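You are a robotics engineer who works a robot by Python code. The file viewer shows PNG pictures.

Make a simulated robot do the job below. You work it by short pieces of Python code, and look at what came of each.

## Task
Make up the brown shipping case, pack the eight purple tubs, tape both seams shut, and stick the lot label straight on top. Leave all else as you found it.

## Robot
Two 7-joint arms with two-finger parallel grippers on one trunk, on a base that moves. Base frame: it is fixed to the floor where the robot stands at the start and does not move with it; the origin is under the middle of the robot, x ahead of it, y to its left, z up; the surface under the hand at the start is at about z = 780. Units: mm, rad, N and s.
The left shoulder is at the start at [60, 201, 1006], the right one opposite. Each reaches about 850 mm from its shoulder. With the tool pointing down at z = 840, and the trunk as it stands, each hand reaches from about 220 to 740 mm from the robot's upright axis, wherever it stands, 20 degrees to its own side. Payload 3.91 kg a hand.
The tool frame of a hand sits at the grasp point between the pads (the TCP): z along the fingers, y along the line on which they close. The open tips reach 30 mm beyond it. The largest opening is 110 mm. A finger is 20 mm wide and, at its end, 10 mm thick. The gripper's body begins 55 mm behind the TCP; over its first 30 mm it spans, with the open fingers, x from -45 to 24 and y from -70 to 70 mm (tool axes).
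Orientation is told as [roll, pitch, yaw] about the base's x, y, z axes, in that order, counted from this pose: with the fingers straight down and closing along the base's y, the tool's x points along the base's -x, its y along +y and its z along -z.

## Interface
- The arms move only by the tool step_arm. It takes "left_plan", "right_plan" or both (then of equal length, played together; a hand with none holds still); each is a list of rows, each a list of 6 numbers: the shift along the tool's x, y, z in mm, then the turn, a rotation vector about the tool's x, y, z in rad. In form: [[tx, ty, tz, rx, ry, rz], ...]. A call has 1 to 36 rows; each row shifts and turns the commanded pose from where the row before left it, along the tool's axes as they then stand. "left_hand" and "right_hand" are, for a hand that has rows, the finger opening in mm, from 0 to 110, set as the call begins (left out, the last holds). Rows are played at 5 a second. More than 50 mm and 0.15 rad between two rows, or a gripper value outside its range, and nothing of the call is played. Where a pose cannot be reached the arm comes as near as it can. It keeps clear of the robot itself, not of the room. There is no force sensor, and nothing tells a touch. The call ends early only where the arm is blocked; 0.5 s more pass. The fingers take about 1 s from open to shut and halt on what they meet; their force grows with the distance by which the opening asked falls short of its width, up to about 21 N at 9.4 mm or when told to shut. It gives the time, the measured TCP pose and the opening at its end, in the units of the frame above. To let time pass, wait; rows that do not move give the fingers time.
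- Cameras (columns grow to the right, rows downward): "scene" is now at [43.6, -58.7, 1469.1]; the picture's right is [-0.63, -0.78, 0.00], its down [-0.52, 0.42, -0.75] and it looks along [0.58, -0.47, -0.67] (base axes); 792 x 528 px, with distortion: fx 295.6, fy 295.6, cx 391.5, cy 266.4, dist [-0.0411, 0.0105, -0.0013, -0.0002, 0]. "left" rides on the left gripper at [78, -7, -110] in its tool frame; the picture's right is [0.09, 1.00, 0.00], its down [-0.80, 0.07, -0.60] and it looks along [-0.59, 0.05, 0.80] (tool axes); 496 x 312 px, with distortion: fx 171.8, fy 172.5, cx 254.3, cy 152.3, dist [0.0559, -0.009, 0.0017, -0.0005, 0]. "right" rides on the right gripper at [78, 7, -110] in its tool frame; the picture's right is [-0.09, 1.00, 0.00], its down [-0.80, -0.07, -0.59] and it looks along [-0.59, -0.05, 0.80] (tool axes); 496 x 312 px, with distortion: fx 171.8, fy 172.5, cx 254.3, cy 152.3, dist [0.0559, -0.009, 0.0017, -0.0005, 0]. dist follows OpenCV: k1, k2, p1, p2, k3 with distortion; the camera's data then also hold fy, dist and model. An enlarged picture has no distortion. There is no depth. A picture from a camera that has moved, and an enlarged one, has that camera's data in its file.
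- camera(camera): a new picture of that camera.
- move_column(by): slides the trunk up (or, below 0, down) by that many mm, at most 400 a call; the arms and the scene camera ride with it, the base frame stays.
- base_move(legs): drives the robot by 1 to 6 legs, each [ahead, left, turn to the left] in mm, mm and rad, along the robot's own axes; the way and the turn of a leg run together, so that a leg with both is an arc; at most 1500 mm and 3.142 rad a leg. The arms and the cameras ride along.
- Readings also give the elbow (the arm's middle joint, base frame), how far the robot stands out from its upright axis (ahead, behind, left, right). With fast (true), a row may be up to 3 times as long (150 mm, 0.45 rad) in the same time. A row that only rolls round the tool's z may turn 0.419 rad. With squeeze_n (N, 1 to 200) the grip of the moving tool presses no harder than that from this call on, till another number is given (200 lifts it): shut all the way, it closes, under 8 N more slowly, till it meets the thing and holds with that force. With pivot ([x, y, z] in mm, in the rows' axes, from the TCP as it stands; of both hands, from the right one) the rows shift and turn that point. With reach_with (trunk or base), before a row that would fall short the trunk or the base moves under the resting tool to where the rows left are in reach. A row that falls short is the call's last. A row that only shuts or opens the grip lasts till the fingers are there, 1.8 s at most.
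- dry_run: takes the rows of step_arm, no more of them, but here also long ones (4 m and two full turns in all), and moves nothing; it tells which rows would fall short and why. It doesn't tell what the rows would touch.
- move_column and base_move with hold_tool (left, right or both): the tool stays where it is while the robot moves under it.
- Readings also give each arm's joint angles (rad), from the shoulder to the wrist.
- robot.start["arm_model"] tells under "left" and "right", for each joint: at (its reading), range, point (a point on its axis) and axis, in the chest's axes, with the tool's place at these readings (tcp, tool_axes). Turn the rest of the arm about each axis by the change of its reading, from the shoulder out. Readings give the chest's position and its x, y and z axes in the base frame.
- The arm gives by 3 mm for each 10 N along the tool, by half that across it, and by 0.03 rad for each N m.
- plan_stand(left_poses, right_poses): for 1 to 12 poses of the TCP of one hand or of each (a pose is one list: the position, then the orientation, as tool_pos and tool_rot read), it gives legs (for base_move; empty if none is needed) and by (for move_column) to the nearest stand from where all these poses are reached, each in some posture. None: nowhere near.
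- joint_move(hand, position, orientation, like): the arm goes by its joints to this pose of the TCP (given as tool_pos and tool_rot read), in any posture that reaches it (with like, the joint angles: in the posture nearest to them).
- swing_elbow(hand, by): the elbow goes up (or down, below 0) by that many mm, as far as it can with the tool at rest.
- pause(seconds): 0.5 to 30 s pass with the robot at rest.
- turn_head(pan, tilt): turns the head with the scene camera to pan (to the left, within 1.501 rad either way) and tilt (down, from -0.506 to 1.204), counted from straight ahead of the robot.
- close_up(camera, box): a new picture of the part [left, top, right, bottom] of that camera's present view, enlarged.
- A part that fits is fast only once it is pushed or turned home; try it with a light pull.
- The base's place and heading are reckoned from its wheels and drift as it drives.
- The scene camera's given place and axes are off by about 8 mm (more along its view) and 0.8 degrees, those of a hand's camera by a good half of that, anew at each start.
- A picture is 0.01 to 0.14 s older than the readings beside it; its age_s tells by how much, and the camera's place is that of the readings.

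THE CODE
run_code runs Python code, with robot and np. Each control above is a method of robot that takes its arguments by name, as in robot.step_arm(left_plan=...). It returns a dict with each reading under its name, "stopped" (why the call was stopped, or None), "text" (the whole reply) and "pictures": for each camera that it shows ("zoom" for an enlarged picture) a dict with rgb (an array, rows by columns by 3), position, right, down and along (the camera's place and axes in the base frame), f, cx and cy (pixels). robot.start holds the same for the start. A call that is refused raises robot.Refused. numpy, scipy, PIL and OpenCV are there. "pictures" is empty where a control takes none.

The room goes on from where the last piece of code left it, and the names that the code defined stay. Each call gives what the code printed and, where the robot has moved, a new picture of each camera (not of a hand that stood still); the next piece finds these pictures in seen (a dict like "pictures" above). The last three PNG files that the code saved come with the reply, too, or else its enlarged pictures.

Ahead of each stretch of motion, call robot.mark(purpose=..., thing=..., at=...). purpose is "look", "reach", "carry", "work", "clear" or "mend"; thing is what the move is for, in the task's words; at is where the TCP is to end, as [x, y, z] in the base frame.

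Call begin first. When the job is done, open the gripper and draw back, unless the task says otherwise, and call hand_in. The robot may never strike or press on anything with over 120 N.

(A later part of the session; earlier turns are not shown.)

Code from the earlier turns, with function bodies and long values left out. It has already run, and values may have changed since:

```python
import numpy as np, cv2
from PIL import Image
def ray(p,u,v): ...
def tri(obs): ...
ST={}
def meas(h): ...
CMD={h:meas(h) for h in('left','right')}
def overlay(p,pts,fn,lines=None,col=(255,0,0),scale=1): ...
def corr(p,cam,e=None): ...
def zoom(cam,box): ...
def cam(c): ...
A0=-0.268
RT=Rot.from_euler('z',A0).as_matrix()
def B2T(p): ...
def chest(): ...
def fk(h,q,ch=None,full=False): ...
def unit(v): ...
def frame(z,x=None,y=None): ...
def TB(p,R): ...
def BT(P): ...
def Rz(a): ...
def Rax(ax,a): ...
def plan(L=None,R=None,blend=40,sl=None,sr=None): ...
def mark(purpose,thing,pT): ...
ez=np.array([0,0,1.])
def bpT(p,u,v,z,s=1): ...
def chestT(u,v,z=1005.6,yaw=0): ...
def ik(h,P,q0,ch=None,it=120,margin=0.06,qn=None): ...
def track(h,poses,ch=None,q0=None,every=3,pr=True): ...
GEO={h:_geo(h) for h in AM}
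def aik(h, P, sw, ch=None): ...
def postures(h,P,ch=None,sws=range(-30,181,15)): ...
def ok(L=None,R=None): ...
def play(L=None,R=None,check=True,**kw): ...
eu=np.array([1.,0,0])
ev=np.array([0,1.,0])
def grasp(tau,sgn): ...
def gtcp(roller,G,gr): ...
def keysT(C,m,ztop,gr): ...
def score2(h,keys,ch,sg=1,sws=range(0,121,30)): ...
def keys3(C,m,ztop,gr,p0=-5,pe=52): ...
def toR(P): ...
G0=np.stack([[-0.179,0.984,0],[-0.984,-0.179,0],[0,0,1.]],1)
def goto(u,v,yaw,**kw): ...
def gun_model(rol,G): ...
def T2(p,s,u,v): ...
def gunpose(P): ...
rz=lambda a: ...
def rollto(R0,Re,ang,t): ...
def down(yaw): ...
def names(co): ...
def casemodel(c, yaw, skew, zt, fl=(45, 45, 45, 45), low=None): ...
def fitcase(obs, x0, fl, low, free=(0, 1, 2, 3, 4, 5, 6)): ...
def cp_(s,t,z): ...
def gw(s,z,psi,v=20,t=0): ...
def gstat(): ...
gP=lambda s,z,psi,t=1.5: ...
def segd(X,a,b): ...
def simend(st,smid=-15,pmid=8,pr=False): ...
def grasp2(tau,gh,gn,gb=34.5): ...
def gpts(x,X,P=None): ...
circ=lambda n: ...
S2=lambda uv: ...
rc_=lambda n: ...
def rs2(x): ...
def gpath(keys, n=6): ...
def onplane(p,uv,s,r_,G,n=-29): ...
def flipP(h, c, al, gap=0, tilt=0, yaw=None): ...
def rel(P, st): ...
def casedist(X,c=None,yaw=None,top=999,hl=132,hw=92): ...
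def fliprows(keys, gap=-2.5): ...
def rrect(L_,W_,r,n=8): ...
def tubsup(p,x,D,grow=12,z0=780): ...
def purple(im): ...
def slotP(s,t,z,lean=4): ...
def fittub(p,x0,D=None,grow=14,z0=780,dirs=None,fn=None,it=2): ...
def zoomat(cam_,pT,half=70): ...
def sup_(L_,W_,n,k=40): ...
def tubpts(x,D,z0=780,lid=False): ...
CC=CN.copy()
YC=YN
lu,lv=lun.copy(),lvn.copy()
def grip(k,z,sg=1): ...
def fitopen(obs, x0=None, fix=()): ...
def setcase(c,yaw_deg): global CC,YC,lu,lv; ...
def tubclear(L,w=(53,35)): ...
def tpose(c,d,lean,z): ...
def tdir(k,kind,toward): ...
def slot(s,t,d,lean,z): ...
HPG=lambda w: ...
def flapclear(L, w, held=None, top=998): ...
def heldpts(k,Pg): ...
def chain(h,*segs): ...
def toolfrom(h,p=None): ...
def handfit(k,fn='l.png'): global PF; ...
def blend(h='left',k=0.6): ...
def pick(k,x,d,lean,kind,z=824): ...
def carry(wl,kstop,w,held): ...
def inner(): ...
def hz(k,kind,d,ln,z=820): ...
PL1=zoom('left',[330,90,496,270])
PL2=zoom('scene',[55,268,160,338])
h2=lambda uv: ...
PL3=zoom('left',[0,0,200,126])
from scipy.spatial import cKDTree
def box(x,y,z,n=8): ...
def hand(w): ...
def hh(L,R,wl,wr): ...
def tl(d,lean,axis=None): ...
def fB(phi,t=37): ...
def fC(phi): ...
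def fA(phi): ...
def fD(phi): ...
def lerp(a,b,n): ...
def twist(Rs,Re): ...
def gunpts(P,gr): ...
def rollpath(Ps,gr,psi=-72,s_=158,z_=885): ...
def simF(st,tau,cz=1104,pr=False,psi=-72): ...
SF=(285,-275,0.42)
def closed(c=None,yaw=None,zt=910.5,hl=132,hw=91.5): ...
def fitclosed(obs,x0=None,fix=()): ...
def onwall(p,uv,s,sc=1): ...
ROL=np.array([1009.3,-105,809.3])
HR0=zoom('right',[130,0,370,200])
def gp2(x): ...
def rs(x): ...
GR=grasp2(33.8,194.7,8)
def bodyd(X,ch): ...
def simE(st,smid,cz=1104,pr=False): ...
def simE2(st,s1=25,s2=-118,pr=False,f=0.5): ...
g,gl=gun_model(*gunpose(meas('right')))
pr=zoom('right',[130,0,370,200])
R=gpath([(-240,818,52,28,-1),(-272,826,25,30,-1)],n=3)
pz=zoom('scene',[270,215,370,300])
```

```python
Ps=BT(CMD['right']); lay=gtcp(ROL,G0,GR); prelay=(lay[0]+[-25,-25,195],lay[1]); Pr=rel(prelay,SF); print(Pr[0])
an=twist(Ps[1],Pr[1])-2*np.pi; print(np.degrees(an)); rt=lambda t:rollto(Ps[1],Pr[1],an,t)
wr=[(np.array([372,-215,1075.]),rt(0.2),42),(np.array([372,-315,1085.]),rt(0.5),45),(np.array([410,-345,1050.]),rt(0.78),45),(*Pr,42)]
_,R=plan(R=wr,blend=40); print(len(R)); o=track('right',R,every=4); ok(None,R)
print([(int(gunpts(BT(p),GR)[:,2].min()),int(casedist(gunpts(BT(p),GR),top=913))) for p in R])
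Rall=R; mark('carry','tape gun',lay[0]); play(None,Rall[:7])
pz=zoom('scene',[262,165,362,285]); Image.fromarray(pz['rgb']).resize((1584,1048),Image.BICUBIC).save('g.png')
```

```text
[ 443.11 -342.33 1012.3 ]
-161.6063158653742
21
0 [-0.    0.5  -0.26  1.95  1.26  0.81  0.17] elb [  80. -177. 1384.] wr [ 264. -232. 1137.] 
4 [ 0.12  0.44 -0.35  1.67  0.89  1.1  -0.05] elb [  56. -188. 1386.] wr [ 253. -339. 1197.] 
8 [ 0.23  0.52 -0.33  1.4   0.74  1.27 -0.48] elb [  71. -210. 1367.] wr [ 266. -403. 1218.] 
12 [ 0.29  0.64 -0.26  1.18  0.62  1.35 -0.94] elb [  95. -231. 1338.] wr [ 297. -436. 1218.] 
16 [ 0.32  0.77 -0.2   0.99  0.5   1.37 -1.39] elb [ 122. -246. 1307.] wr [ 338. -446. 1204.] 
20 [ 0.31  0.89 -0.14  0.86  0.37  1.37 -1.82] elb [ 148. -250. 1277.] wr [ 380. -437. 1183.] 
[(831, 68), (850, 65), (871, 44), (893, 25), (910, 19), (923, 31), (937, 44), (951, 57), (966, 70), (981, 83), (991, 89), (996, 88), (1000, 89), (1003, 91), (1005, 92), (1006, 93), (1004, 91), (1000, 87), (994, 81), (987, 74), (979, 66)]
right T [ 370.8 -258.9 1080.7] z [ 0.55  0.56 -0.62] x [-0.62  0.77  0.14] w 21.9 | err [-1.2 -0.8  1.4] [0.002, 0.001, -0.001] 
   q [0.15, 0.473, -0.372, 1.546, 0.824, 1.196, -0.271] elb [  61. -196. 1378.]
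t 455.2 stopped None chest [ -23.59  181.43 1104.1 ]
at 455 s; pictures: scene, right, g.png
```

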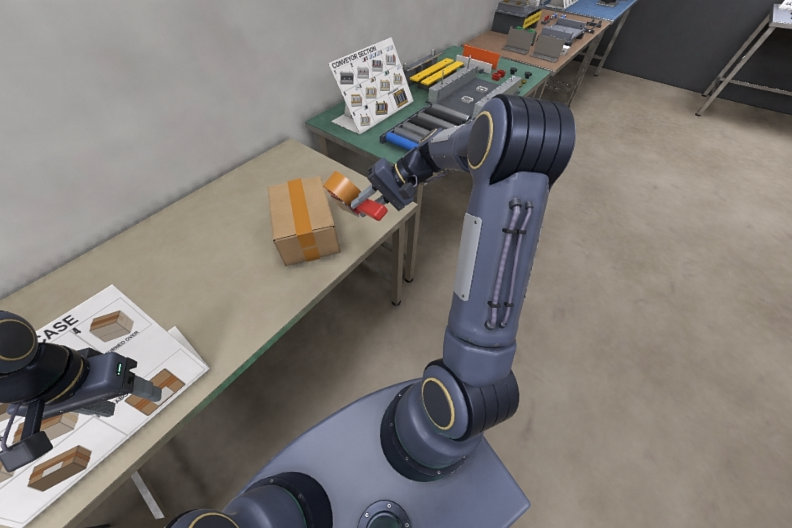

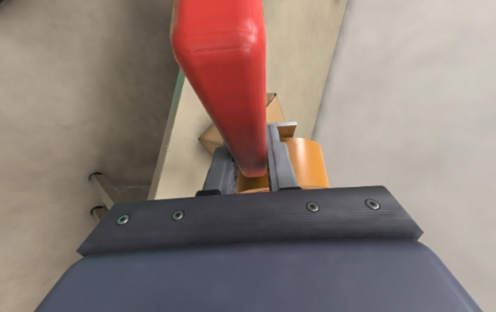

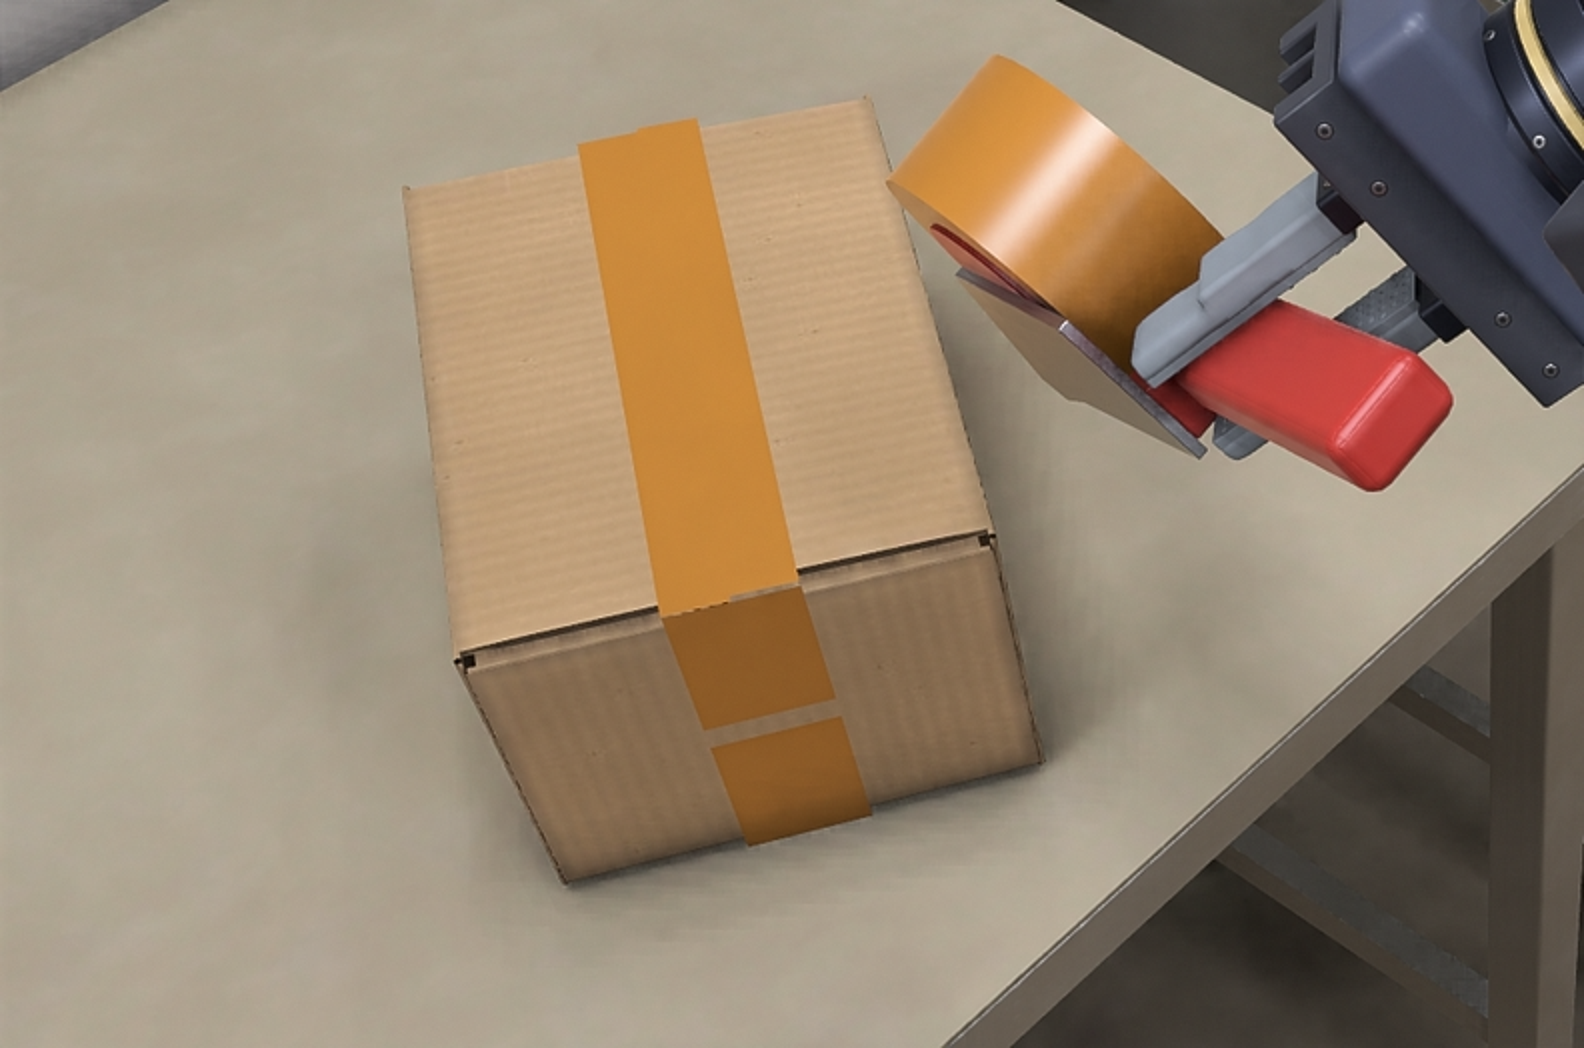

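```python
pq=zoom('left',[255,60,440,176]); Image.fromarray(pq['rgb'][::-1,::-1]).resize((992,624),Image.BICUBIC).save('l.png')
pq2=zoom('scene',[0,330,210,500]); Image.fromarray(pq2['rgb']).save('s.png')
play(None,Rall[7:],quiet=True)
# where the gun and the hands pass during the drive
c0=B2T(chest()[0]); y0=np.arctan2(chest()[1][1,0],chest()[1][0,0])-A0; d=SF[2]-y0; chord=np.r_[np.array(SF[:2])-c0[:2],0]
Xg=gunpts(BT(CMD['right']),GR); Xl=B2T(CMD['left'][0]+hand(60)@CMD['left'][1].T)
for t in np.linspace(0,1,7):
    a=d*t; pos=np.r_[c0[:2],0]+Rz((a-d)/2)@chord*np.sin(a/2)/np.sin(d/2); f=lambda X:(X-np.r_[c0[:2],0])@Rz(a).T+pos
    print(pos[:2].round(),round(casedist(f(Xg),top=913)),f(Xg).mean(0).round(),f(Xl).mean(0).round(),f(Xl)[:,2].min().round())
```

```text
[-23. 181.] 66 [ 499. -246. 1004.] [ 372.  311. 1216.] 1055.0
[ 2. 91.] 66 [ 575. -267. 1004.] [ 378.  270. 1216.] 1055.0
[39.  4.] 66 [ 653. -277. 1004.] [ 388.  230. 1216.] 1055.0
[ 87. -77.] 66 [ 731. -278. 1004.] [ 404.  192. 1216.] 1055.0
[ 144. -151.] 67 [ 809. -268. 1004.] [ 425.  156. 1216.] 1055.0
[ 211. -218.] 67 [ 885. -248. 1004.] [ 450.  123. 1216.] 1055.0
[ 285. -275.] 84 [ 958. -219. 1004.] [ 479.   93. 1216.] 1055.0
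at 458 s; pictures: scene, right, l.png, s.png
```

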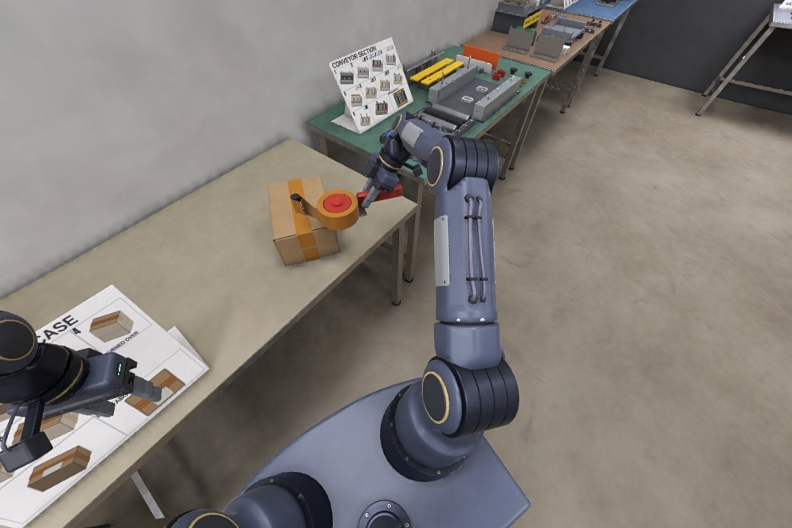

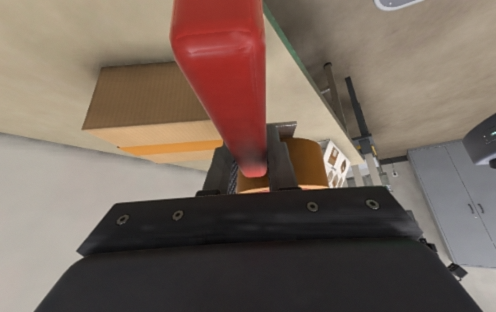

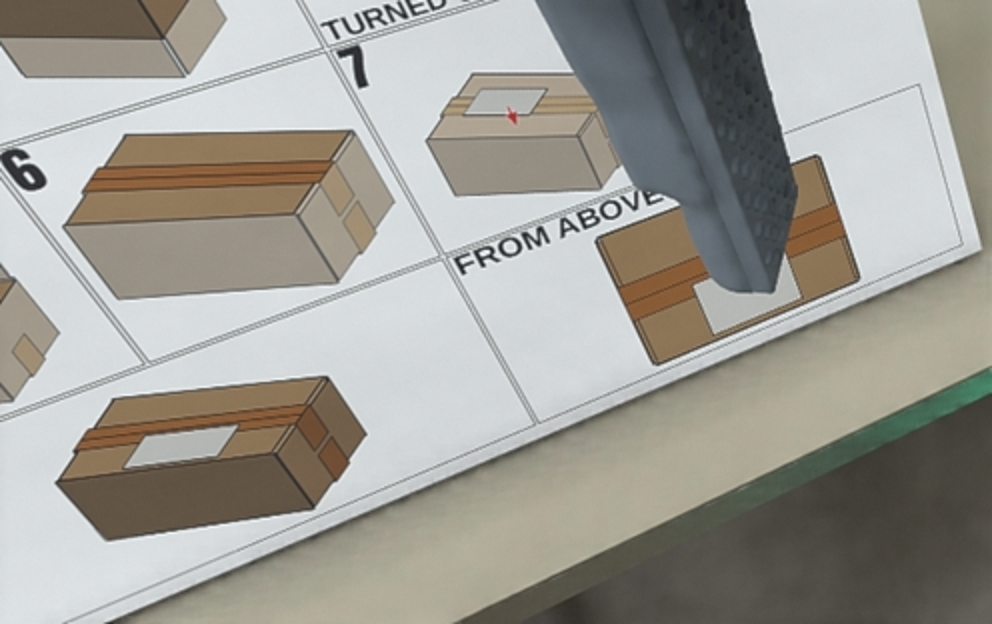

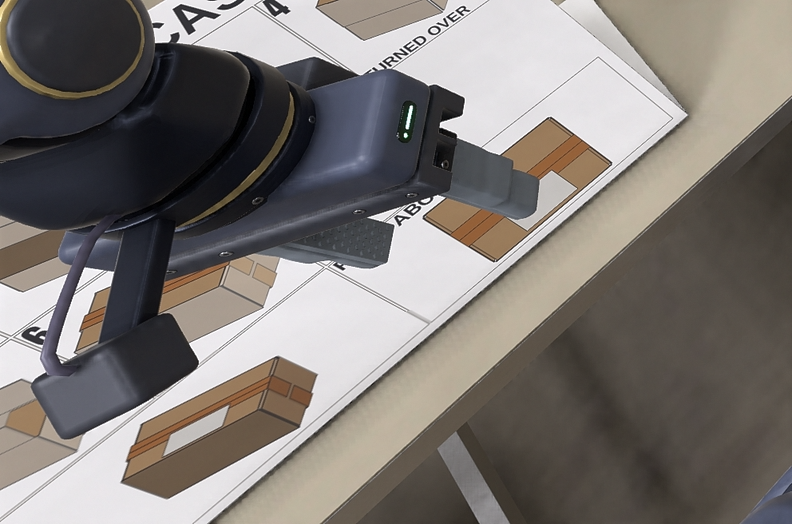

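```python
r=goto(*SF)
pz=zoom('scene',[265,190,475,395]); X,ln=closed(zt=909); g,gl=gun_model(*gunpose(meas('right'))); overlay(pz,np.vstack([X,g]),'g.png',ln+[(a+10,b+10) for a,b in gl],scale=2)
pr=zoom('right',[280,0,496,190]); Image.fromarray(pr['rgb']).resize((992,624),Image.BICUBIC).save('r.png')
```

```text
left T [ 489.9   81.3 1080.7] z [ 0.  0. -1.] x [-0.98 -0.18 -0.  ] w 60.3 | err [-3.3  0.1 -4.3] [0.002, -0.002, 0.002] 
   q [0.339, -0.021, 0.37, 2.08, -0.384, 1.121, 0.0] elb [ 210.   27. 1423.]
right T [ 981.3 -355.1 1010.6] z [-0.09  0.55 -0.83] x [ 0.12 -0.82 -0.55] w 21.9 | err [ 0.3 -0.5 -1.7] [-0.002, 0.002, 0.0] 
   q [0.307, 0.883, -0.131, 0.874, 0.368, 1.361, -1.817] elb [ 699. -488. 1279.]
t 462.0 stopped None chest [ 283.77 -282.23 1104.3 ]
heading 0.3914123357832739
at 462 s; pictures: scene, right, left, g.png, r.png
```

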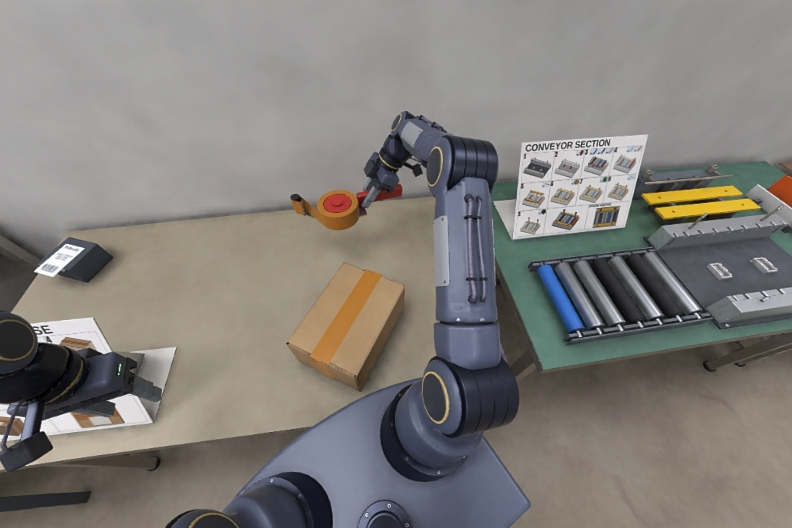

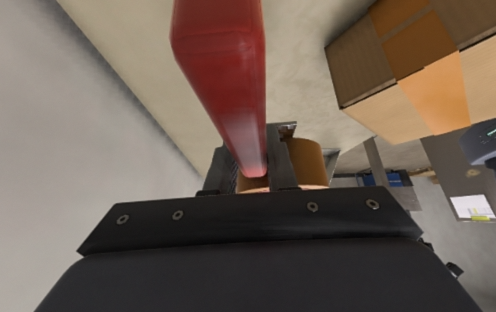

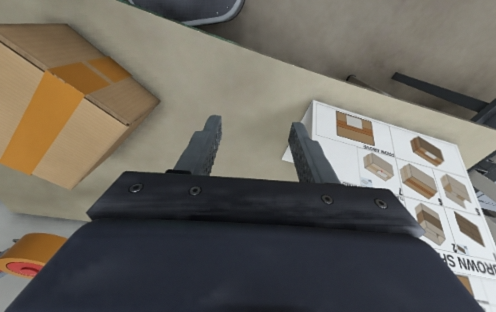

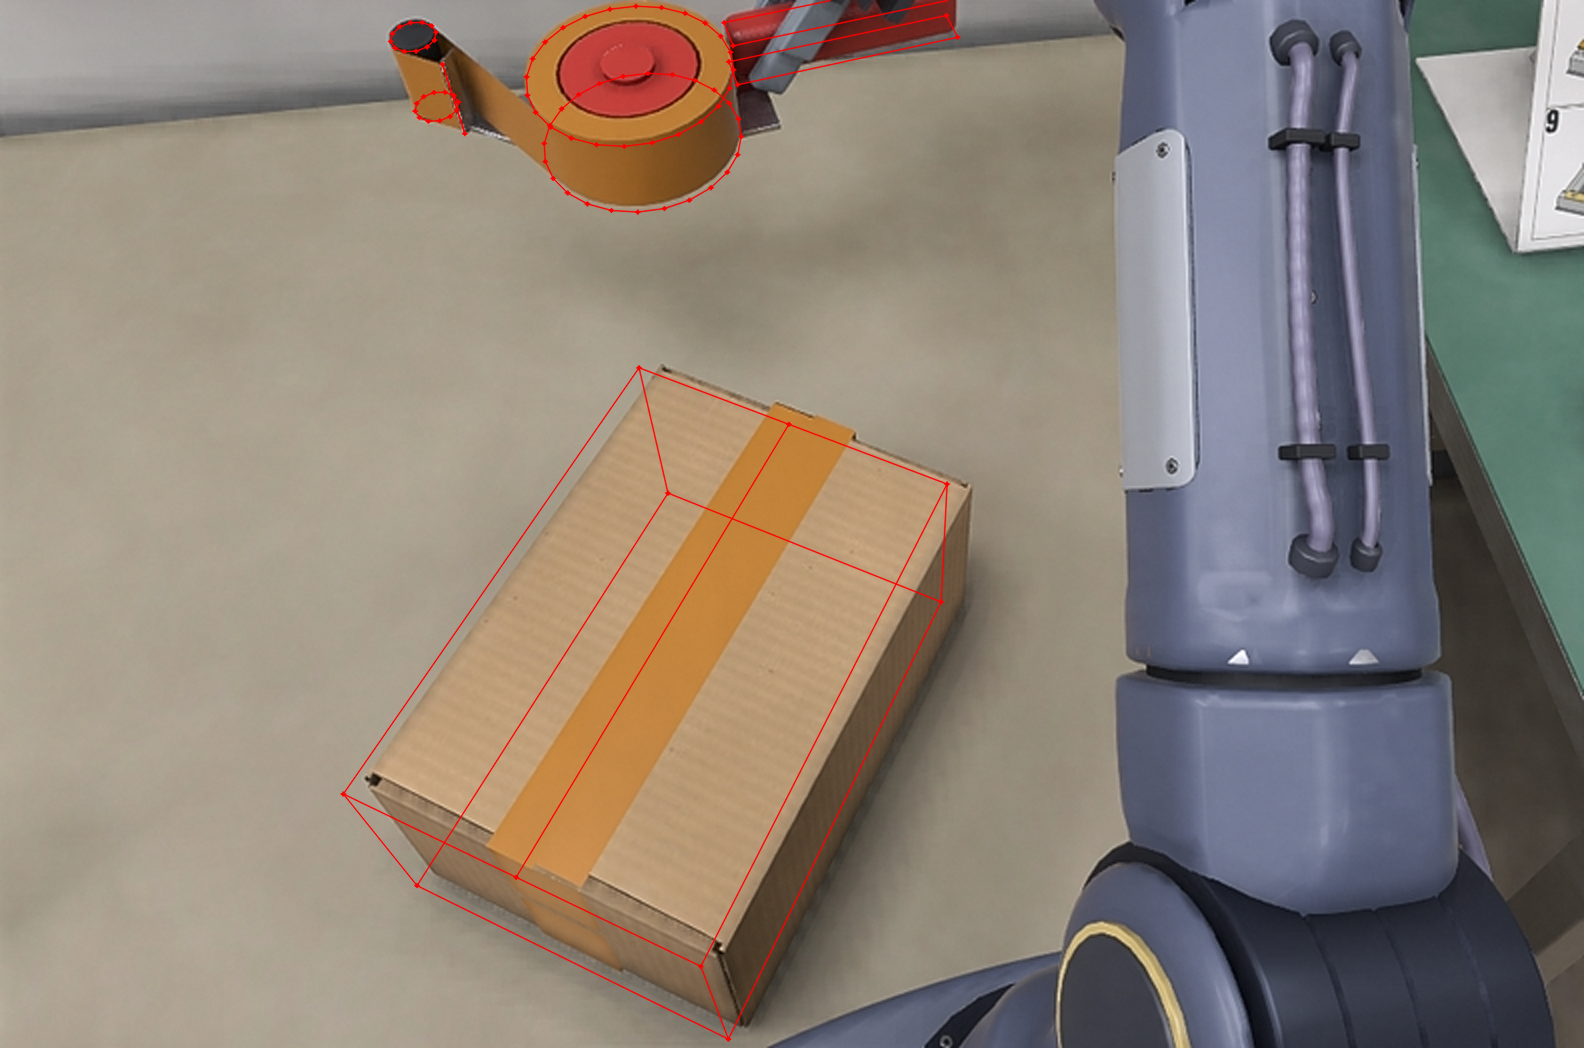

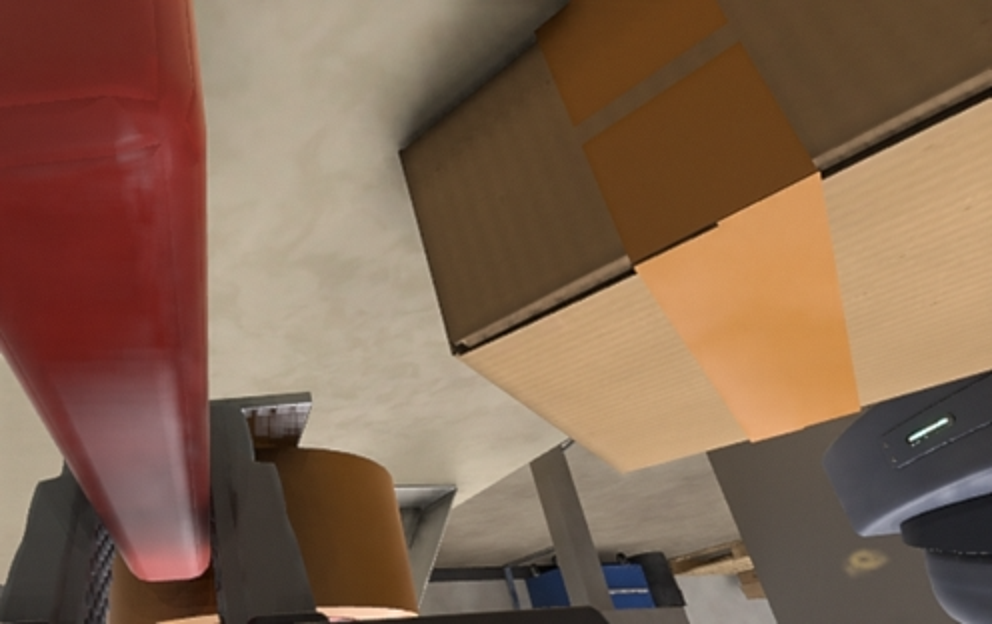

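```python
CCo,YCo=CC.copy(),YC
os_=[(pz,2,k,uv) for k,uv in dict(bnr=(745,1025),tnr=(722,947),tnl=(368,777),tfr=(970,485),tfl=(662,368)).items()]
xc=fitclosed(os_,fix=(3,4),x0=[*CC,np.degrees(YC),908.5,1.5]); setcase(xc[:2],xc[2]); print(CC-CCo,np.degrees(YC-YCo))
ps=cam('scene'); p0=corr(robot.start['pictures']['scene'],'scene')
Image.fromarray(cv2.resize(p0['rgb'][190:280,270:450],None,fx=6,fy=6,interpolation=cv2.INTER_CUBIC)).save('s0.png')
print('start: hub',bpT(p0,333.5,237.5,836).round(),'corner far right',bpT(p0,403,201,780).round(),'near right',bpT(p0,508,312,780).round())
print('now: far left',bpT(ps,75,230,780).round(), 'model hub',(ROL+G0@[-104.5,62.7,27]).round())
```

```text
[[0.1, 0.7], [-0.2, 2.6], [0.8, -0.4], [-1.1, -0.9], [0.2, -2.4]] [ 679.6 -267.4  -34.3  908.5    1.5]
[  3.51 -11.03] -0.9608973526046325
start: hub [ 961. -214.  836.] corner far right [1202. -617.  780.] near right [ 444. -617.  780.]
now: far left [1241.  723.  780.] model hub [ 966. -219.  836.]
at 462 s; pictures: s0.png
```

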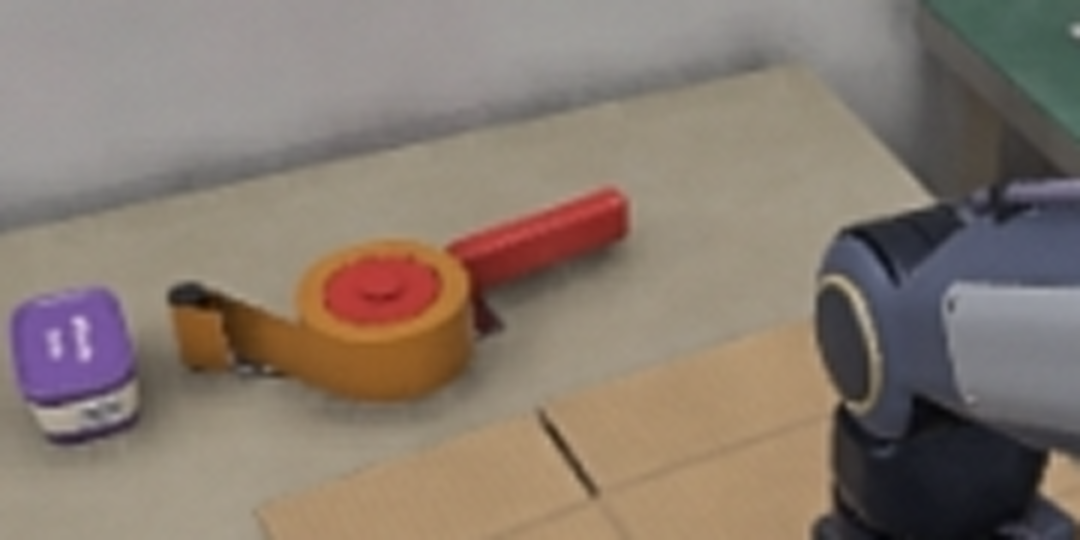

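```python
ROL=np.array([1012,-119,809.3]); G1=Rz(np.radians(-1))@G0; lay=gtcp(ROL,G1,GR)
_,R=plan(R=[(lay[0]+[0,0,50],lay[1],38),(lay[0]+[0,0,12],lay[1],18),(lay[0]+[0,0,0.5],lay[1],5)],blend=15); track('right',R,every=4)
mark('carry','tape gun',lay[0]); play(None,R); gstat()
pz=zoom('scene',[285,195,405,275]); g,gl=gun_model(ROL,G1); overlay(pz,g,'g.png',gl,scale=1)
```

```text
0 [ 0.32  0.96 -0.13  0.85  0.37  1.32 -1.84] elb [ 714. -481. 1257.] wr [1005. -458. 1148.] 
4 [ 0.35  1.27 -0.11  0.62  0.39  1.24 -1.88] elb [ 748. -458. 1159.] wr [1028. -429. 1025.] 
8 [ 0.38  1.36 -0.11  0.56  0.39  1.22 -1.9 ] elb [ 751. -456. 1130.] wr [1028. -429.  988.] 
right T [1008.7 -316.3  817.1] z [-0.09  0.55 -0.83] x [ 0.14 -0.82 -0.56] w 21.9 | err [-0.8  0.5 -0.7] [0.001, -0.002, 0.0] 
   q [0.384, 1.349, -0.08, 0.578, 0.365, 1.206, -1.897] elb [ 751. -461. 1131.]
t 464.2 stopped None chest [ 283.49 -282.   1104.4 ]
roller s,t,z [189.8 310.  809.4] cmd [190.7 310.1 809.8] w 21.9
at 464 s; pictures: scene, right, g.png
```

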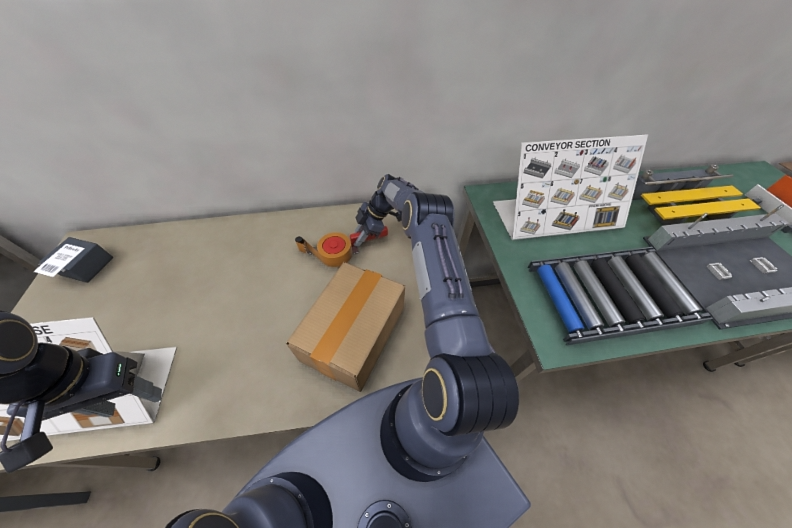

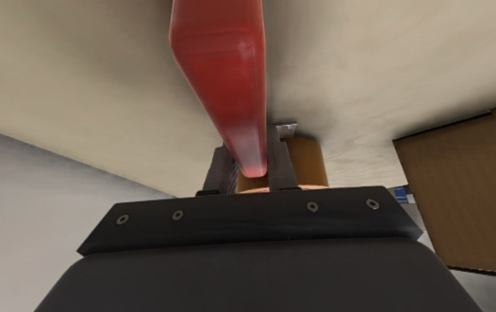

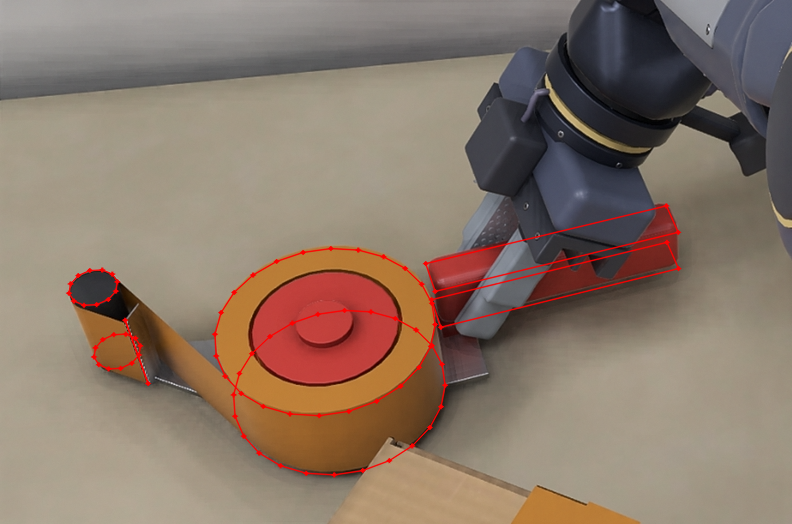

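```python
for nm,a,b in(('near right',(331,141),(620,836)),('near left',(355,569),(213,823)),('bar left',(192,548),(247,703))):
    X,e=tri([(PL3,*h2(a)),(PL2,*h2(b))]); print(nm,B2T(X).round(1),np.round(e,1))
ps=cam('scene'); pl=cam('left')
print('sheet top right',bpT(ps,93,318,1030).round(),'bottom right',bpT(pl,314,100,782).round(),'bottom left',bpT(pl,457,146,782).round())
pz=zoom('scene',[0,215,180,345]); Image.fromarray(pz['rgb']).save('s.png')
```

```text
near right [943.  623.8 847.6] [1.3 1.3]
near left [981.8 704.8 837.9] [0.2 0.2]
bar left [1004.1  700.9  843.2] [0.1 0.1]
sheet top right [ 678.  237. 1030.] bottom right [520. 235. 782.] bottom left [537. 663. 782.]
at 464 s; pictures: s.png
```

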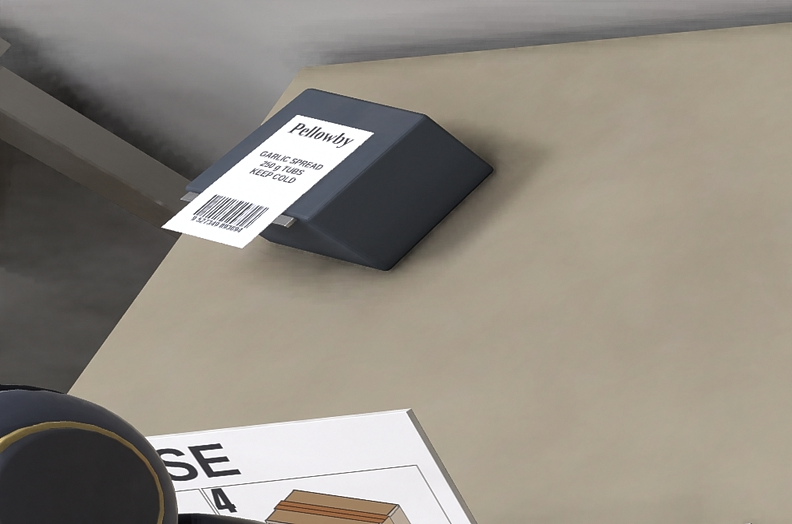

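```python
def zon(p,uv,xy,s=1):
    o,w=ray(p,(uv[0]+.5)/s-.5,(uv[1]+.5)/s-.5); o,w=B2T(o),B2T(w); k=((np.array(xy)-o[:2])@w[:2])/(w[:2]@w[:2]); return (o+k*w)
b1=bpT(PL2,1130,841,780,2); b2=bpT(PL2,1409,385,780,2); print(zon(PL2,(850,683),b1[:2],2),zon(PL2,(1170,203),b2[:2],2))
b1=bpT(pz,389,271,780); b2=bpT(pz,495,170,780); print(zon(pz,(298,228),b1[:2]),zon(pz,(426,114),b2[:2]))
X,e=tri([(PL1,423,51),(PL3,*h2((331,141)))]); print(B2T(X),e)
ZLB=858
C=np.array([bpT(PL2,*uv,ZLB,2) for uv in[(213,823),(620,836),(984,305),(610,294)]]); e_=unit(C[2]+C[3]-C[0]-C[1]); n_=np.cross(ez,e_); N=(C[0]+C[1])/2
print(C.round(1),np.degrees(np.arctan2(e_[1],e_[0])))
for nm,uv,z in(('bar r',(770,714),ZLB-1),('bar l',(247,702),ZLB-1),('body r',(850,683),ZLB-1),('body l',(245,662),ZLB-1),('body far',(1170,203),ZLB-1)):
    X=bpT(PL2,*uv,z,2)-N; print(nm,round(X@e_,1),round(X@n_,1))
C2=np.array([bpT(pz,*uv,ZLB) for uv in[(162,227),(243,248),(374,132),(296,115)]]); print(C2.round(1))
```

```text
[962.37 587.78 851.26] [1061.94  547.12  851.95]
[974.03 572.44 850.75] [1078.86  524.6   852.82]
[937.94 622.35 852.92] [np.float64(0.974499571192272), np.float64(0.9744995711921148)]
[[ 964.8  685.4  858. ]
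 [ 936.2  615.4  858. ]
 [1041.6  573.3  858. ]
 [1070.2  643.3  858. ]] -21.79059293000828
bar r 24.9 -49.0
bar l 24.8 49.6
body r 31.5 -60.0
body l 32.9 55.6
body far 138.7 -60.1
[[ 984.3  663.3  858. ]
 [ 954.2  594.1  858. ]
 [1059.5  550.8  858. ]
 [1088.5  620.3  858. ]]
at 464 s; pictures: none, as the robot has not moved
```

```python
NL=np.array([970,638,853.]); EA=np.radians(-22.5)
SH=np.array([[520+17*b+158*a+c*(195-158*a),235+428*b-6*a,782+248*a] for a in np.linspace(0,1,14) for b in np.linspace(0,1,22) for c in(0,)]+[[520+17*b+158*a+c*(185-158*a),235+428*b-6*a,782+248*a] for a in np.linspace(0,.9,8) for b in(0.1,0.9) for c in(.3,.6,1)])
SHB=SH@RT.T; SHT=cKDTree(SHB)
def labR(az,beta=0):   # label axes: along, left, normal; beta = far end down
    return Rz(az)@Rax(ev,np.radians(beta))
def lgrasp(dl,side,depth=17,lat=0):
    # tool pose in the label's frame (origin: middle of the free end)
    z=Rz(np.radians(dl))@eu; x=side*np.cross(ez,z); return np.array([depth,lat,0])-z*30,frame(z,x=x)
def lpose(N,RL,g): return N+RL@g[0],RL@g[1]
def lplace(beta,s0=0,t0=46,dz=0):
    RL=labR(YC,beta); far=cp_(s0+57,t0,911+dz); return far-RL[:,0]*114,RL
HF=hand(30)[::4]
def evalP(P,ch,sg,sws=range(-30,121,10)):
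    out=[]; PB=TB(*P); S=ch[0]+ch[1]@GEO['left'][1]; X=PB[0]+HF@PB[1].T; dh=SHT.query(X)[0].min(); bd=bodyd(X,ch)
    for sw in sws:
        for q,mg,e,w in aik('left',PB,np.radians(sw),ch):
            if q[5]*sg>0:
                c=min(segd(SHB,S,e)-60,segd(SHB,e,w)-50,dh); out.append((min(mg,q[3]*.6,c/150,bd/100),sw,round(c),round(bd),q))
    return max(out,key=lambda o:o[0]) if out else (-1,)
res=[]
for dl in(0,-15,-28):
  for side in(1,-1):
    g=lgrasp(dl,side); Pk=lpose(NL,labR(EA),g); Pp=lpose(*lplace(20),g)
    for u_ in(250,300):
      for v_ in(160,230,300,370):
        for yw in(-0.7,-0.45,-0.2,0.05):
            ch=chestT(u_,v_,1104,yw); a=evalP(Pk,ch,-1)
            if a[0]>0.05:
                b=evalP(Pp,ch,-1); res.append((round(min(a[0],b[0]),2),round(a[0],2),dl,side,(u_,v_,yw),a[1:],b[1:]))
for r_ in sorted(res,key=lambda r:-r[0])[:14]: print(r_)
print(); 
for r_ in sorted(res,key=lambda r:-r[1])[:6]: print(r_)
```

```text
(np.float64(0.57), np.float64(0.59), -28, 1, (300, 370, -0.45), (40, 89, 415, array([ 1.41,  1.27,  0.55,  1.13, -2.12, -1.17, -0.97])), (10, 136, 225, array([-0.83,  1.49, -0.06,  1.06,  0.48, -0.49, -1.95])))
(np.float64(0.57), np.float64(0.59), -28, -1, (300, 370, -0.45), (40, 89, 360, array([ 1.41,  1.27,  0.55,  1.13, -2.12, -1.17,  2.17])), (10, 136, 224, array([-0.83,  1.49, -0.06,  1.06,  0.48, -0.49,  1.19])))
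(np.float64(0.54), np.float64(0.54), -28, 1, (250, 370, -0.45), (50, 88, 456, array([ 1.35,  1.38,  0.7 ,  0.9 , -2.3 , -1.13, -0.79])), (20, 126, 258, array([-0.67,  1.5 ,  0.08,  0.97,  0.39, -0.43, -2.07])))
(np.float64(0.54), np.float64(0.54), -28, -1, (250, 370, -0.45), (50, 88, 406, array([ 1.35,  1.38,  0.7 ,  0.9 , -2.3 , -1.13,  2.35])), (20, 126, 256, array([-0.67,  1.5 ,  0.08,  0.97,  0.39, -0.43,  1.07])))
(np.float64(0.51), np.float64(0.64), -15, 1, (300, 370, -0.45), (50, 96, 362, array([ 1.54,  1.28,  0.71,  1.37, -1.96, -0.91, -1.23])), (10, 165, 224, array([-0.91,  1.55, -0.04,  0.94,  1.05, -0.62, -2.44])))
(np.float64(0.51), np.float64(0.53), -15, -1, (300, 370, -0.45), (30, 80, 334, array([ 1.35,  1.17,  0.37,  1.37, -1.66, -1.13,  1.85])), (10, 165, 225, array([-0.91,  1.55, -0.04,  0.94,  1.05, -0.62,  0.7 ])))
(np.float64(0.5), np.float64(0.59), -15, 1, (250, 370, -0.45), (60, 88, 405, array([ 1.48,  1.38,  0.86,  1.18, -2.15, -0.82, -1.05])), (10, 173, 257, array([-0.83,  1.56, -0.06,  0.86,  1.02, -0.54, -2.46])))
(np.float64(0.5), np.float64(0.53), -15, -1, (250, 370, -0.45), (50, 80, 380, array([ 1.41,  1.31,  0.69,  1.18, -1.97, -0.91,  2.03])), (10, 173, 257, array([-0.83,  1.56, -0.06,  0.86,  1.02, -0.54,  0.68])))
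(np.float64(0.49), np.float64(0.49), -28, 1, (250, 370, -0.7), (50, 74, 443, array([ 1.71,  1.36,  0.82,  0.93, -2.37, -1.19, -0.78])), (20, 135, 265, array([-0.47,  1.32,  0.04,  1.25,  0.34, -0.6 , -1.99])))
(np.float64(0.49), np.float64(0.49), -28, -1, (250, 370, -0.7), (50, 74, 390, array([ 1.71,  1.36,  0.82,  0.93, -2.37, -1.19,  2.36])), (20, 135, 263, array([-0.47,  1.32,  0.04,  1.25,  0.34, -0.6 ,  1.15])))
(np.float64(0.46), np.float64(0.46), -15, 1, (250, 370, -0.7), (50, 73, 391, array([ 1.8 ,  1.31,  0.82,  1.21, -2.08, -0.96, -1.06])), (10, 183, 264, array([-0.65,  1.38, -0.11,  1.16,  0.87, -0.66, -2.25])))
(np.float64(0.46), np.float64(0.46), -15, 1, (300, 300, -0.2), (60, 70, 420, array([ 1.28,  1.4 ,  0.8 ,  1.1 , -2.27, -0.89, -0.93])), (10, 187, 158, array([-1.06,  1.5 ,  0.01,  1.12,  0.83, -0.62, -2.24])))
(np.float64(0.46), np.float64(0.46), -15, 1, (300, 370, -0.7), (30, 70, 349, array([ 1.75,  1.16,  0.51,  1.38, -1.79, -1.17, -1.25])), (10, 160, 233, array([-0.74,  1.39, -0.09,  1.2 ,  0.94, -0.74, -2.26])))
(np.float64(0.46), np.float64(0.46), -15, -1, (250, 370, -0.7), (50, 73, 364, array([ 1.8 ,  1.31,  0.82,  1.21, -2.08, -0.96,  2.08])), (20, 166, 265, array([-0.56,  1.38,  0.05,  1.16,  0.8 , -0.74,  0.79])))

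(np.float64(0.33), np.float64(0.67), -15, 1, (300, 370, -0.2), (60, 104, 379, array([ 1.22,  1.38,  0.75,  1.28, -2.04, -0.78, -1.18])), (0, 170, 211, array([-1.14,  1.72, -0.14,  0.63,  1.38, -0.45, -2.67])))
(np.float64(0.51), np.float64(0.64), -15, 1, (300, 370, -0.45), (50, 96, 362, array([ 1.54,  1.28,  0.71,  1.37, -1.96, -0.91, -1.23])), (10, 165, 224, array([-0.91,  1.55, -0.04,  0.94,  1.05, -0.62, -2.44])))
(np.float64(0.41), np.float64(0.62), -28, 1, (300, 370, -0.2), (40, 101, 431, array([ 1.02,  1.34,  0.43,  1.03, -2.06, -1.14, -0.94])), (10, 129, 211, array([-1.01,  1.65, -0.01,  0.78,  0.55, -0.32, -2.06])))
(np.float64(0.41), np.float64(0.62), -28, -1, (300, 370, -0.2), (50, 108, 376, array([ 1.09,  1.38,  0.6 ,  1.03, -2.23, -1.06,  2.26])), (10, 129, 210, array([-1.01,  1.65, -0.01,  0.78,  0.55, -0.32,  1.08])))
(np.float64(0.09), np.float64(0.61), -15, 1, (300, 370, 0.05), (50, 92, 394, array([ 0.76,  1.43,  0.5 ,  1.11, -1.85, -0.87, -1.14])), (-30, 160, 194, array([-1.35,  1.97, -0.59,  0.16,  2.52, -0.37,  2.91])))
(np.float64(0.16), np.float64(0.6), -15, 1, (250, 370, -0.2), (60, 90, 422, array([ 1.09,  1.43,  0.74,  1.06, -2.1 , -0.8 , -1.03])), (0, 173, 244, array([-1.06,  1.77, -0.17,  0.49,  1.51, -0.37, -2.85])))
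at 464 s; pictures: none, as the robot has not moved
```

```python
SL=(300,375,-0.45); chL=chestT(SL[0],SL[1],1104,SL[2]); GL=lgrasp(-18,-1); Pk=lpose(NL,labR(EA),GL)
for nm,P in(('pick',Pk),('pre',(Pk[0]-Pk[1][:,2]*45,Pk[1])),('pre hi',(Pk[0]-Pk[1][:,2]*45+[0,0,120],Pk[1]))):
    print(nm,P[0].round(),[(sw,evalP(P,chL,-1,[sw])[2:3]) for sw in range(-10,71,10)])
Ph=(Pk[0]-Pk[1][:,2]*50+[0,0,300],Pk[1]); b=evalP(Ph,chL,-1,[35]); print(b); qh=b[4]
Pr=rel(Ph,SL); print(Pr[0]); q0=np.array(ST['left_joint angles'])
for t in np.linspace(0,1,9):
    p,Rr,pts,_=fk('left',q0+(qh-q0)*t,chest(),True); X=p+hand(40)@Rr.T; print(B2T(p).round(),B2T(pts[3]).round(),round(SHT.query(X)[0].min()),round(bodyd(X,chest())),X[:,2].min().round())
# rows from there down to the pick
q=qh
for P in lerp(Ph,(Pk[0]-Pk[1][:,2]*45,Pk[1]),6)+[Pk]:
    q,ep,er,pts=ik('left',TB(*P),q,chL); X=TB(*P)[0]+HF@TB(*P)[1].T; print(q,B2T(pts[3]).round(),round(min(segd(SHB,pts[1],pts[3])-60,segd(SHB,pts[3],pts[5])-50)),round(SHT.query(X)[0].min()))
```

```text
pick [963. 651. 853.] [(-10, (42,)), (0, (51,)), (10, (62,)), (20, (74,)), (30, (85,)), (40, (85,)), (50, (85,)), (60, (85,)), (70, (85,))]
pre [929. 680. 853.] [(-10, (53,)), (0, (67,)), (10, (78,)), (20, (78,)), (30, (78,)), (40, (78,)), (50, (78,)), (60, (78,)), (70, (78,))]
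pre hi [929. 680. 973.] [(-10, (80,)), (0, (80,)), (10, (80,)), (20, (80,)), (30, (80,)), (40, (80,)), (50, (80,)), (60, (80,)), (70, (80,))]
(np.float64(0.4270129345931104), 35, 125, 349, array([ 1.82,  0.51,  0.97,  1.67, -1.88, -1.  ,  2.42]))
[ 470.01  389.44 1153.  ]
[ 488.   82. 1082.] [ 211.   30. 1423.] 205 188 1052.0
[ 530.  155. 1074.] [ 226.   46. 1419.] 139 225 1041.0
[ 563.  223. 1075.] [ 234.   66. 1411.] 79 254 1043.0
[ 584.  283. 1084.] [ 235.   88. 1401.] 68 287 1048.0
[ 592.  332. 1097.] [ 227.  109. 1388.] 75 316 1059.0
[ 585.  368. 1113.] [ 212.  127. 1373.] 99 340 1074.0
[ 562.  389. 1129.] [ 189.  140. 1357.] 121 351 1084.0
[ 524.  397. 1143.] [ 160.  146. 1341.] 156 351 1089.0
[ 470.  389. 1153.] [ 127.  144. 1327.] 204 343 1096.0
[ 1.79  0.63  0.93  1.68 -1.91 -0.97  2.31] [ 522.  800. 1293.] 139 89
[ 1.75  0.76  0.89  1.67 -1.94 -0.94  2.21] [ 533.  819. 1256.] 122 72
[ 1.72  0.89  0.84  1.63 -1.97 -0.94  2.13] [ 544.  833. 1216.] 115 73
[ 1.69  1.01  0.79  1.57 -2.01 -0.94  2.07] [ 554.  842. 1175.] 116 80
[ 1.65  1.13  0.75  1.48 -2.05 -0.96  2.02] [ 564.  845. 1133.] 119 79
[ 1.62  1.26  0.71  1.37 -2.09 -0.99  1.99] [ 573.  842. 1091.] 120 78
[ 1.53  1.29  0.73  1.33 -2.05 -0.92  1.99] [ 598.  830. 1081.] 103 85
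at 464 s; pictures: none, as the robot has not moved
```

```python
b=evalP(Ph,chL,-1,[15]); qh=b[4]; q=qh; print(qh)
for P in lerp(Ph,(Pk[0]-Pk[1][:,2]*45,Pk[1]),3)+[Pk]:
    q,ep,er,pts=ik('left',TB(*P),q,chL); print(q,B2T(pts[3]).round(),round(min(segd(SHB,pts[1],pts[3])-60,segd(SHB,pts[3],pts[5])-50)))
RP=tl(-lv,12,-lu); PRk=(cp_(10,-40,1050),RP); Prr=rel(PRk,SL); print(Prr[0],Prr[1].round(2)); postures('right',TB(*PRk),chL,sws=[0,20,40]); postures('right',TB(cp_(45,46,941),RP),chL,sws=[0,20,40])
P=BT(CMD['right']); wr=[(P[0]-P[1][:,2]*40,P[1],18),(P[0]-P[1][:,2]*75+[0,0,70],P[1],36),(*Prr,45)]
PLn=BT(CMD['left']); L,R=plan(L=[(np.array([455,190,1165.]),PLn[1],20)],R=wr,blend=30); print(len(R)); track('right',R,every=3); ok(L,R)
```

```text
[ 1.35  0.36  0.29  1.67 -1.63 -1.26  2.37]
[ 1.35  0.59  0.27  1.67 -1.63 -1.26  2.13] [ 595.  756. 1304.] 119
[ 1.35  0.85  0.24  1.57 -1.65 -1.27  1.97] [ 626.  786. 1228.] 101
[ 1.34  1.13  0.22  1.37 -1.68 -1.29  1.89] [ 647.  797. 1138.] 96
[ 1.26  1.15  0.25  1.33 -1.63 -1.22  1.89] [ 666.  783. 1131.] 78
[1034.71 -463.63 1050.  ] [[ 0.24 -0.95  0.2 ]
 [-0.97 -0.23  0.05]
 [-0.   -0.21 -0.98]]
  sw 0 [ 0.17  0.83 -0.43  0.81  0.06  1.2  -1.88] mg 0.77 elb [ 437.  -43. 1304.]
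  sw 20 [ 0.34  0.81  0.01  0.81  2.83 -1.21  1.41] mg 0.03 elb [ 404.  -72. 1297.]
  sw 20 [ 0.34  0.81  0.01  0.81 -0.31  1.21 -1.73] mg 0.77 elb [ 404.  -72. 1297.]
  sw 40 [ 0.51  0.84  0.45  0.81  2.47 -1.28  1.54] mg 0.39 elb [ 378. -100. 1275.]
  sw 40 [ 0.51  0.84  0.45  0.81 -0.67  1.28 -1.6 ] mg 0.73 elb [ 378. -100. 1275.]
  sw 0 [ 0.1   1.05 -0.39  0.81  0.03  1.   -1.72] mg 0.78 elb [ 491.  -35. 1252.]
  sw 20 [ 0.25  1.03  0.01  0.81  2.77 -1.03  1.59] mg 0.09 elb [ 462.  -68. 1244.]
  sw 20 [ 0.25  1.03  0.01  0.81 -0.37  1.03 -1.56] mg 0.78 elb [ 462.  -68. 1244.]
  sw 40 [ 0.4   1.06  0.41  0.81  2.38 -1.1   1.72] mg 0.48 elb [ 437.  -97. 1222.]
  sw 40 [ 0.4   1.06  0.41  0.81 -0.76  1.1  -1.42] mg 0.78 elb [ 437.  -97. 1222.]
10
0 [ 0.39  1.33 -0.08  0.57  0.36  1.24 -1.89] elb [ 750. -463. 1138.] wr [1029. -439. 1002.] 
3 [ 0.38  1.18 -0.09  0.61  0.35  1.34 -1.86] elb [ 741. -477. 1184.] wr [1033. -462. 1076.] 
6 [ 0.31  0.99 -0.19  0.69  0.23  1.34 -1.85] elb [ 718. -477. 1250.] wr [1021. -474. 1177.] 
9 [ 0.19  0.82 -0.36  0.81  0.    1.2  -1.86] elb [ 686. -466. 1304.] wr [ 993. -474. 1251.]
at 464 s; pictures: scene
```

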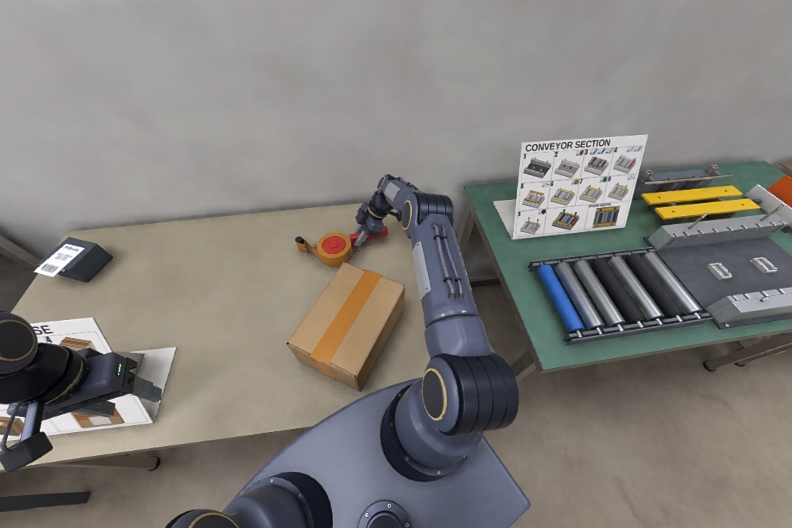

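```python
PRk=(cp_(-30,-150,1030),RP); Prr=rel(PRk,SL); print(Prr[0])
wr=[(P[0]-P[1][:,2]*40,P[1],18),(P[0]-P[1][:,2]*75+[0,0,70],P[1],36),(*Prr,45)]
L,R=plan(L=[(np.array([455,190,1165.]),PLn[1],20)],R=wr,blend=30); track('right',R,every=4); ok(L,R)
mark('clear','tape gun',Prr[0]); play(None,[CMD['right']],rw=52,quiet=True); play(L,R,lw=34)
pz=zoom('scene',[285,195,405,275]); g,gl=gun_model(ROL,G1); overlay(pz,g,'g.png',gl,scale=1)
q0=np.array(ST['left_joint angles'])
for t in np.linspace(0,1,6):
    p,Rr,pts,_=fk('left',q0+(qh-q0)*t,chest(),True); X=p+hand(40)@Rr.T; print(B2T(p).round(),B2T(pts[3]).round(),round(SHT.query(X)[0].min()),X[:,2].min().round())
```

```text
[1022.22 -580.01 1030.  ]
0 [ 0.39  1.33 -0.08  0.57  0.36  1.24 -1.89] elb [ 750. -463. 1138.] wr [1029. -438. 1002.] 
4 [ 0.38  1.14 -0.09  0.6   0.35  1.39 -1.85] elb [ 737. -480. 1199.] wr [1034. -470. 1106.] 
8 [ 0.4   0.88 -0.25  0.76  0.15  1.28 -1.99] elb [ 700. -509. 1273.] wr [1001. -550. 1201.] 
10 [ 0.42  0.79 -0.33  0.8   0.05  1.18 -2.07] elb [ 683. -521. 1294.] wr [ 981. -590. 1231.] 
left T [ 450.5  189.  1163.2] z [-0.  0. -1.] x [-0.98 -0.18  0.  ] w 34.5 | err [-4.5 -1.  -1.8] [0.002, 0.0, 0.002] 
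   q [0.457, -0.082, 0.194, 1.744, -0.328, 1.395, -0.428] elb [ 195.   12. 1425.]
right T [1024.6 -582.2 1029.6] z [ 0.2   0.05 -0.98] x [ 0.24 -0.97 -0.  ] w 51.7 | err [ 2.4 -2.1 -0.4] [0.004, 0.0, -0.002] 
   q [0.421, 0.796, -0.326, 0.784, 0.056, 1.194, -2.075] elb [ 682. -523. 1291.]
t 467.7 stopped None chest [ 282.67 -282.02 1101.3 ]
[ 448.  190. 1162.] [ 197.   14. 1422.] 244 1132.0
[ 473.  322. 1144.] [ 217.   36. 1418.] 194 1107.0
[ 488.  419. 1153.] [ 228.   63. 1409.] 189 1124.0
[ 500.  461. 1164.] [ 229.   91. 1396.] 194 1108.0
[ 500.  447. 1162.] [ 220.  117. 1378.] 195 1108.0
[ 469.  389. 1150.] [ 201.  139. 1358.] 203 1093.0
at 468 s; pictures: scene, right, left, g.png
```

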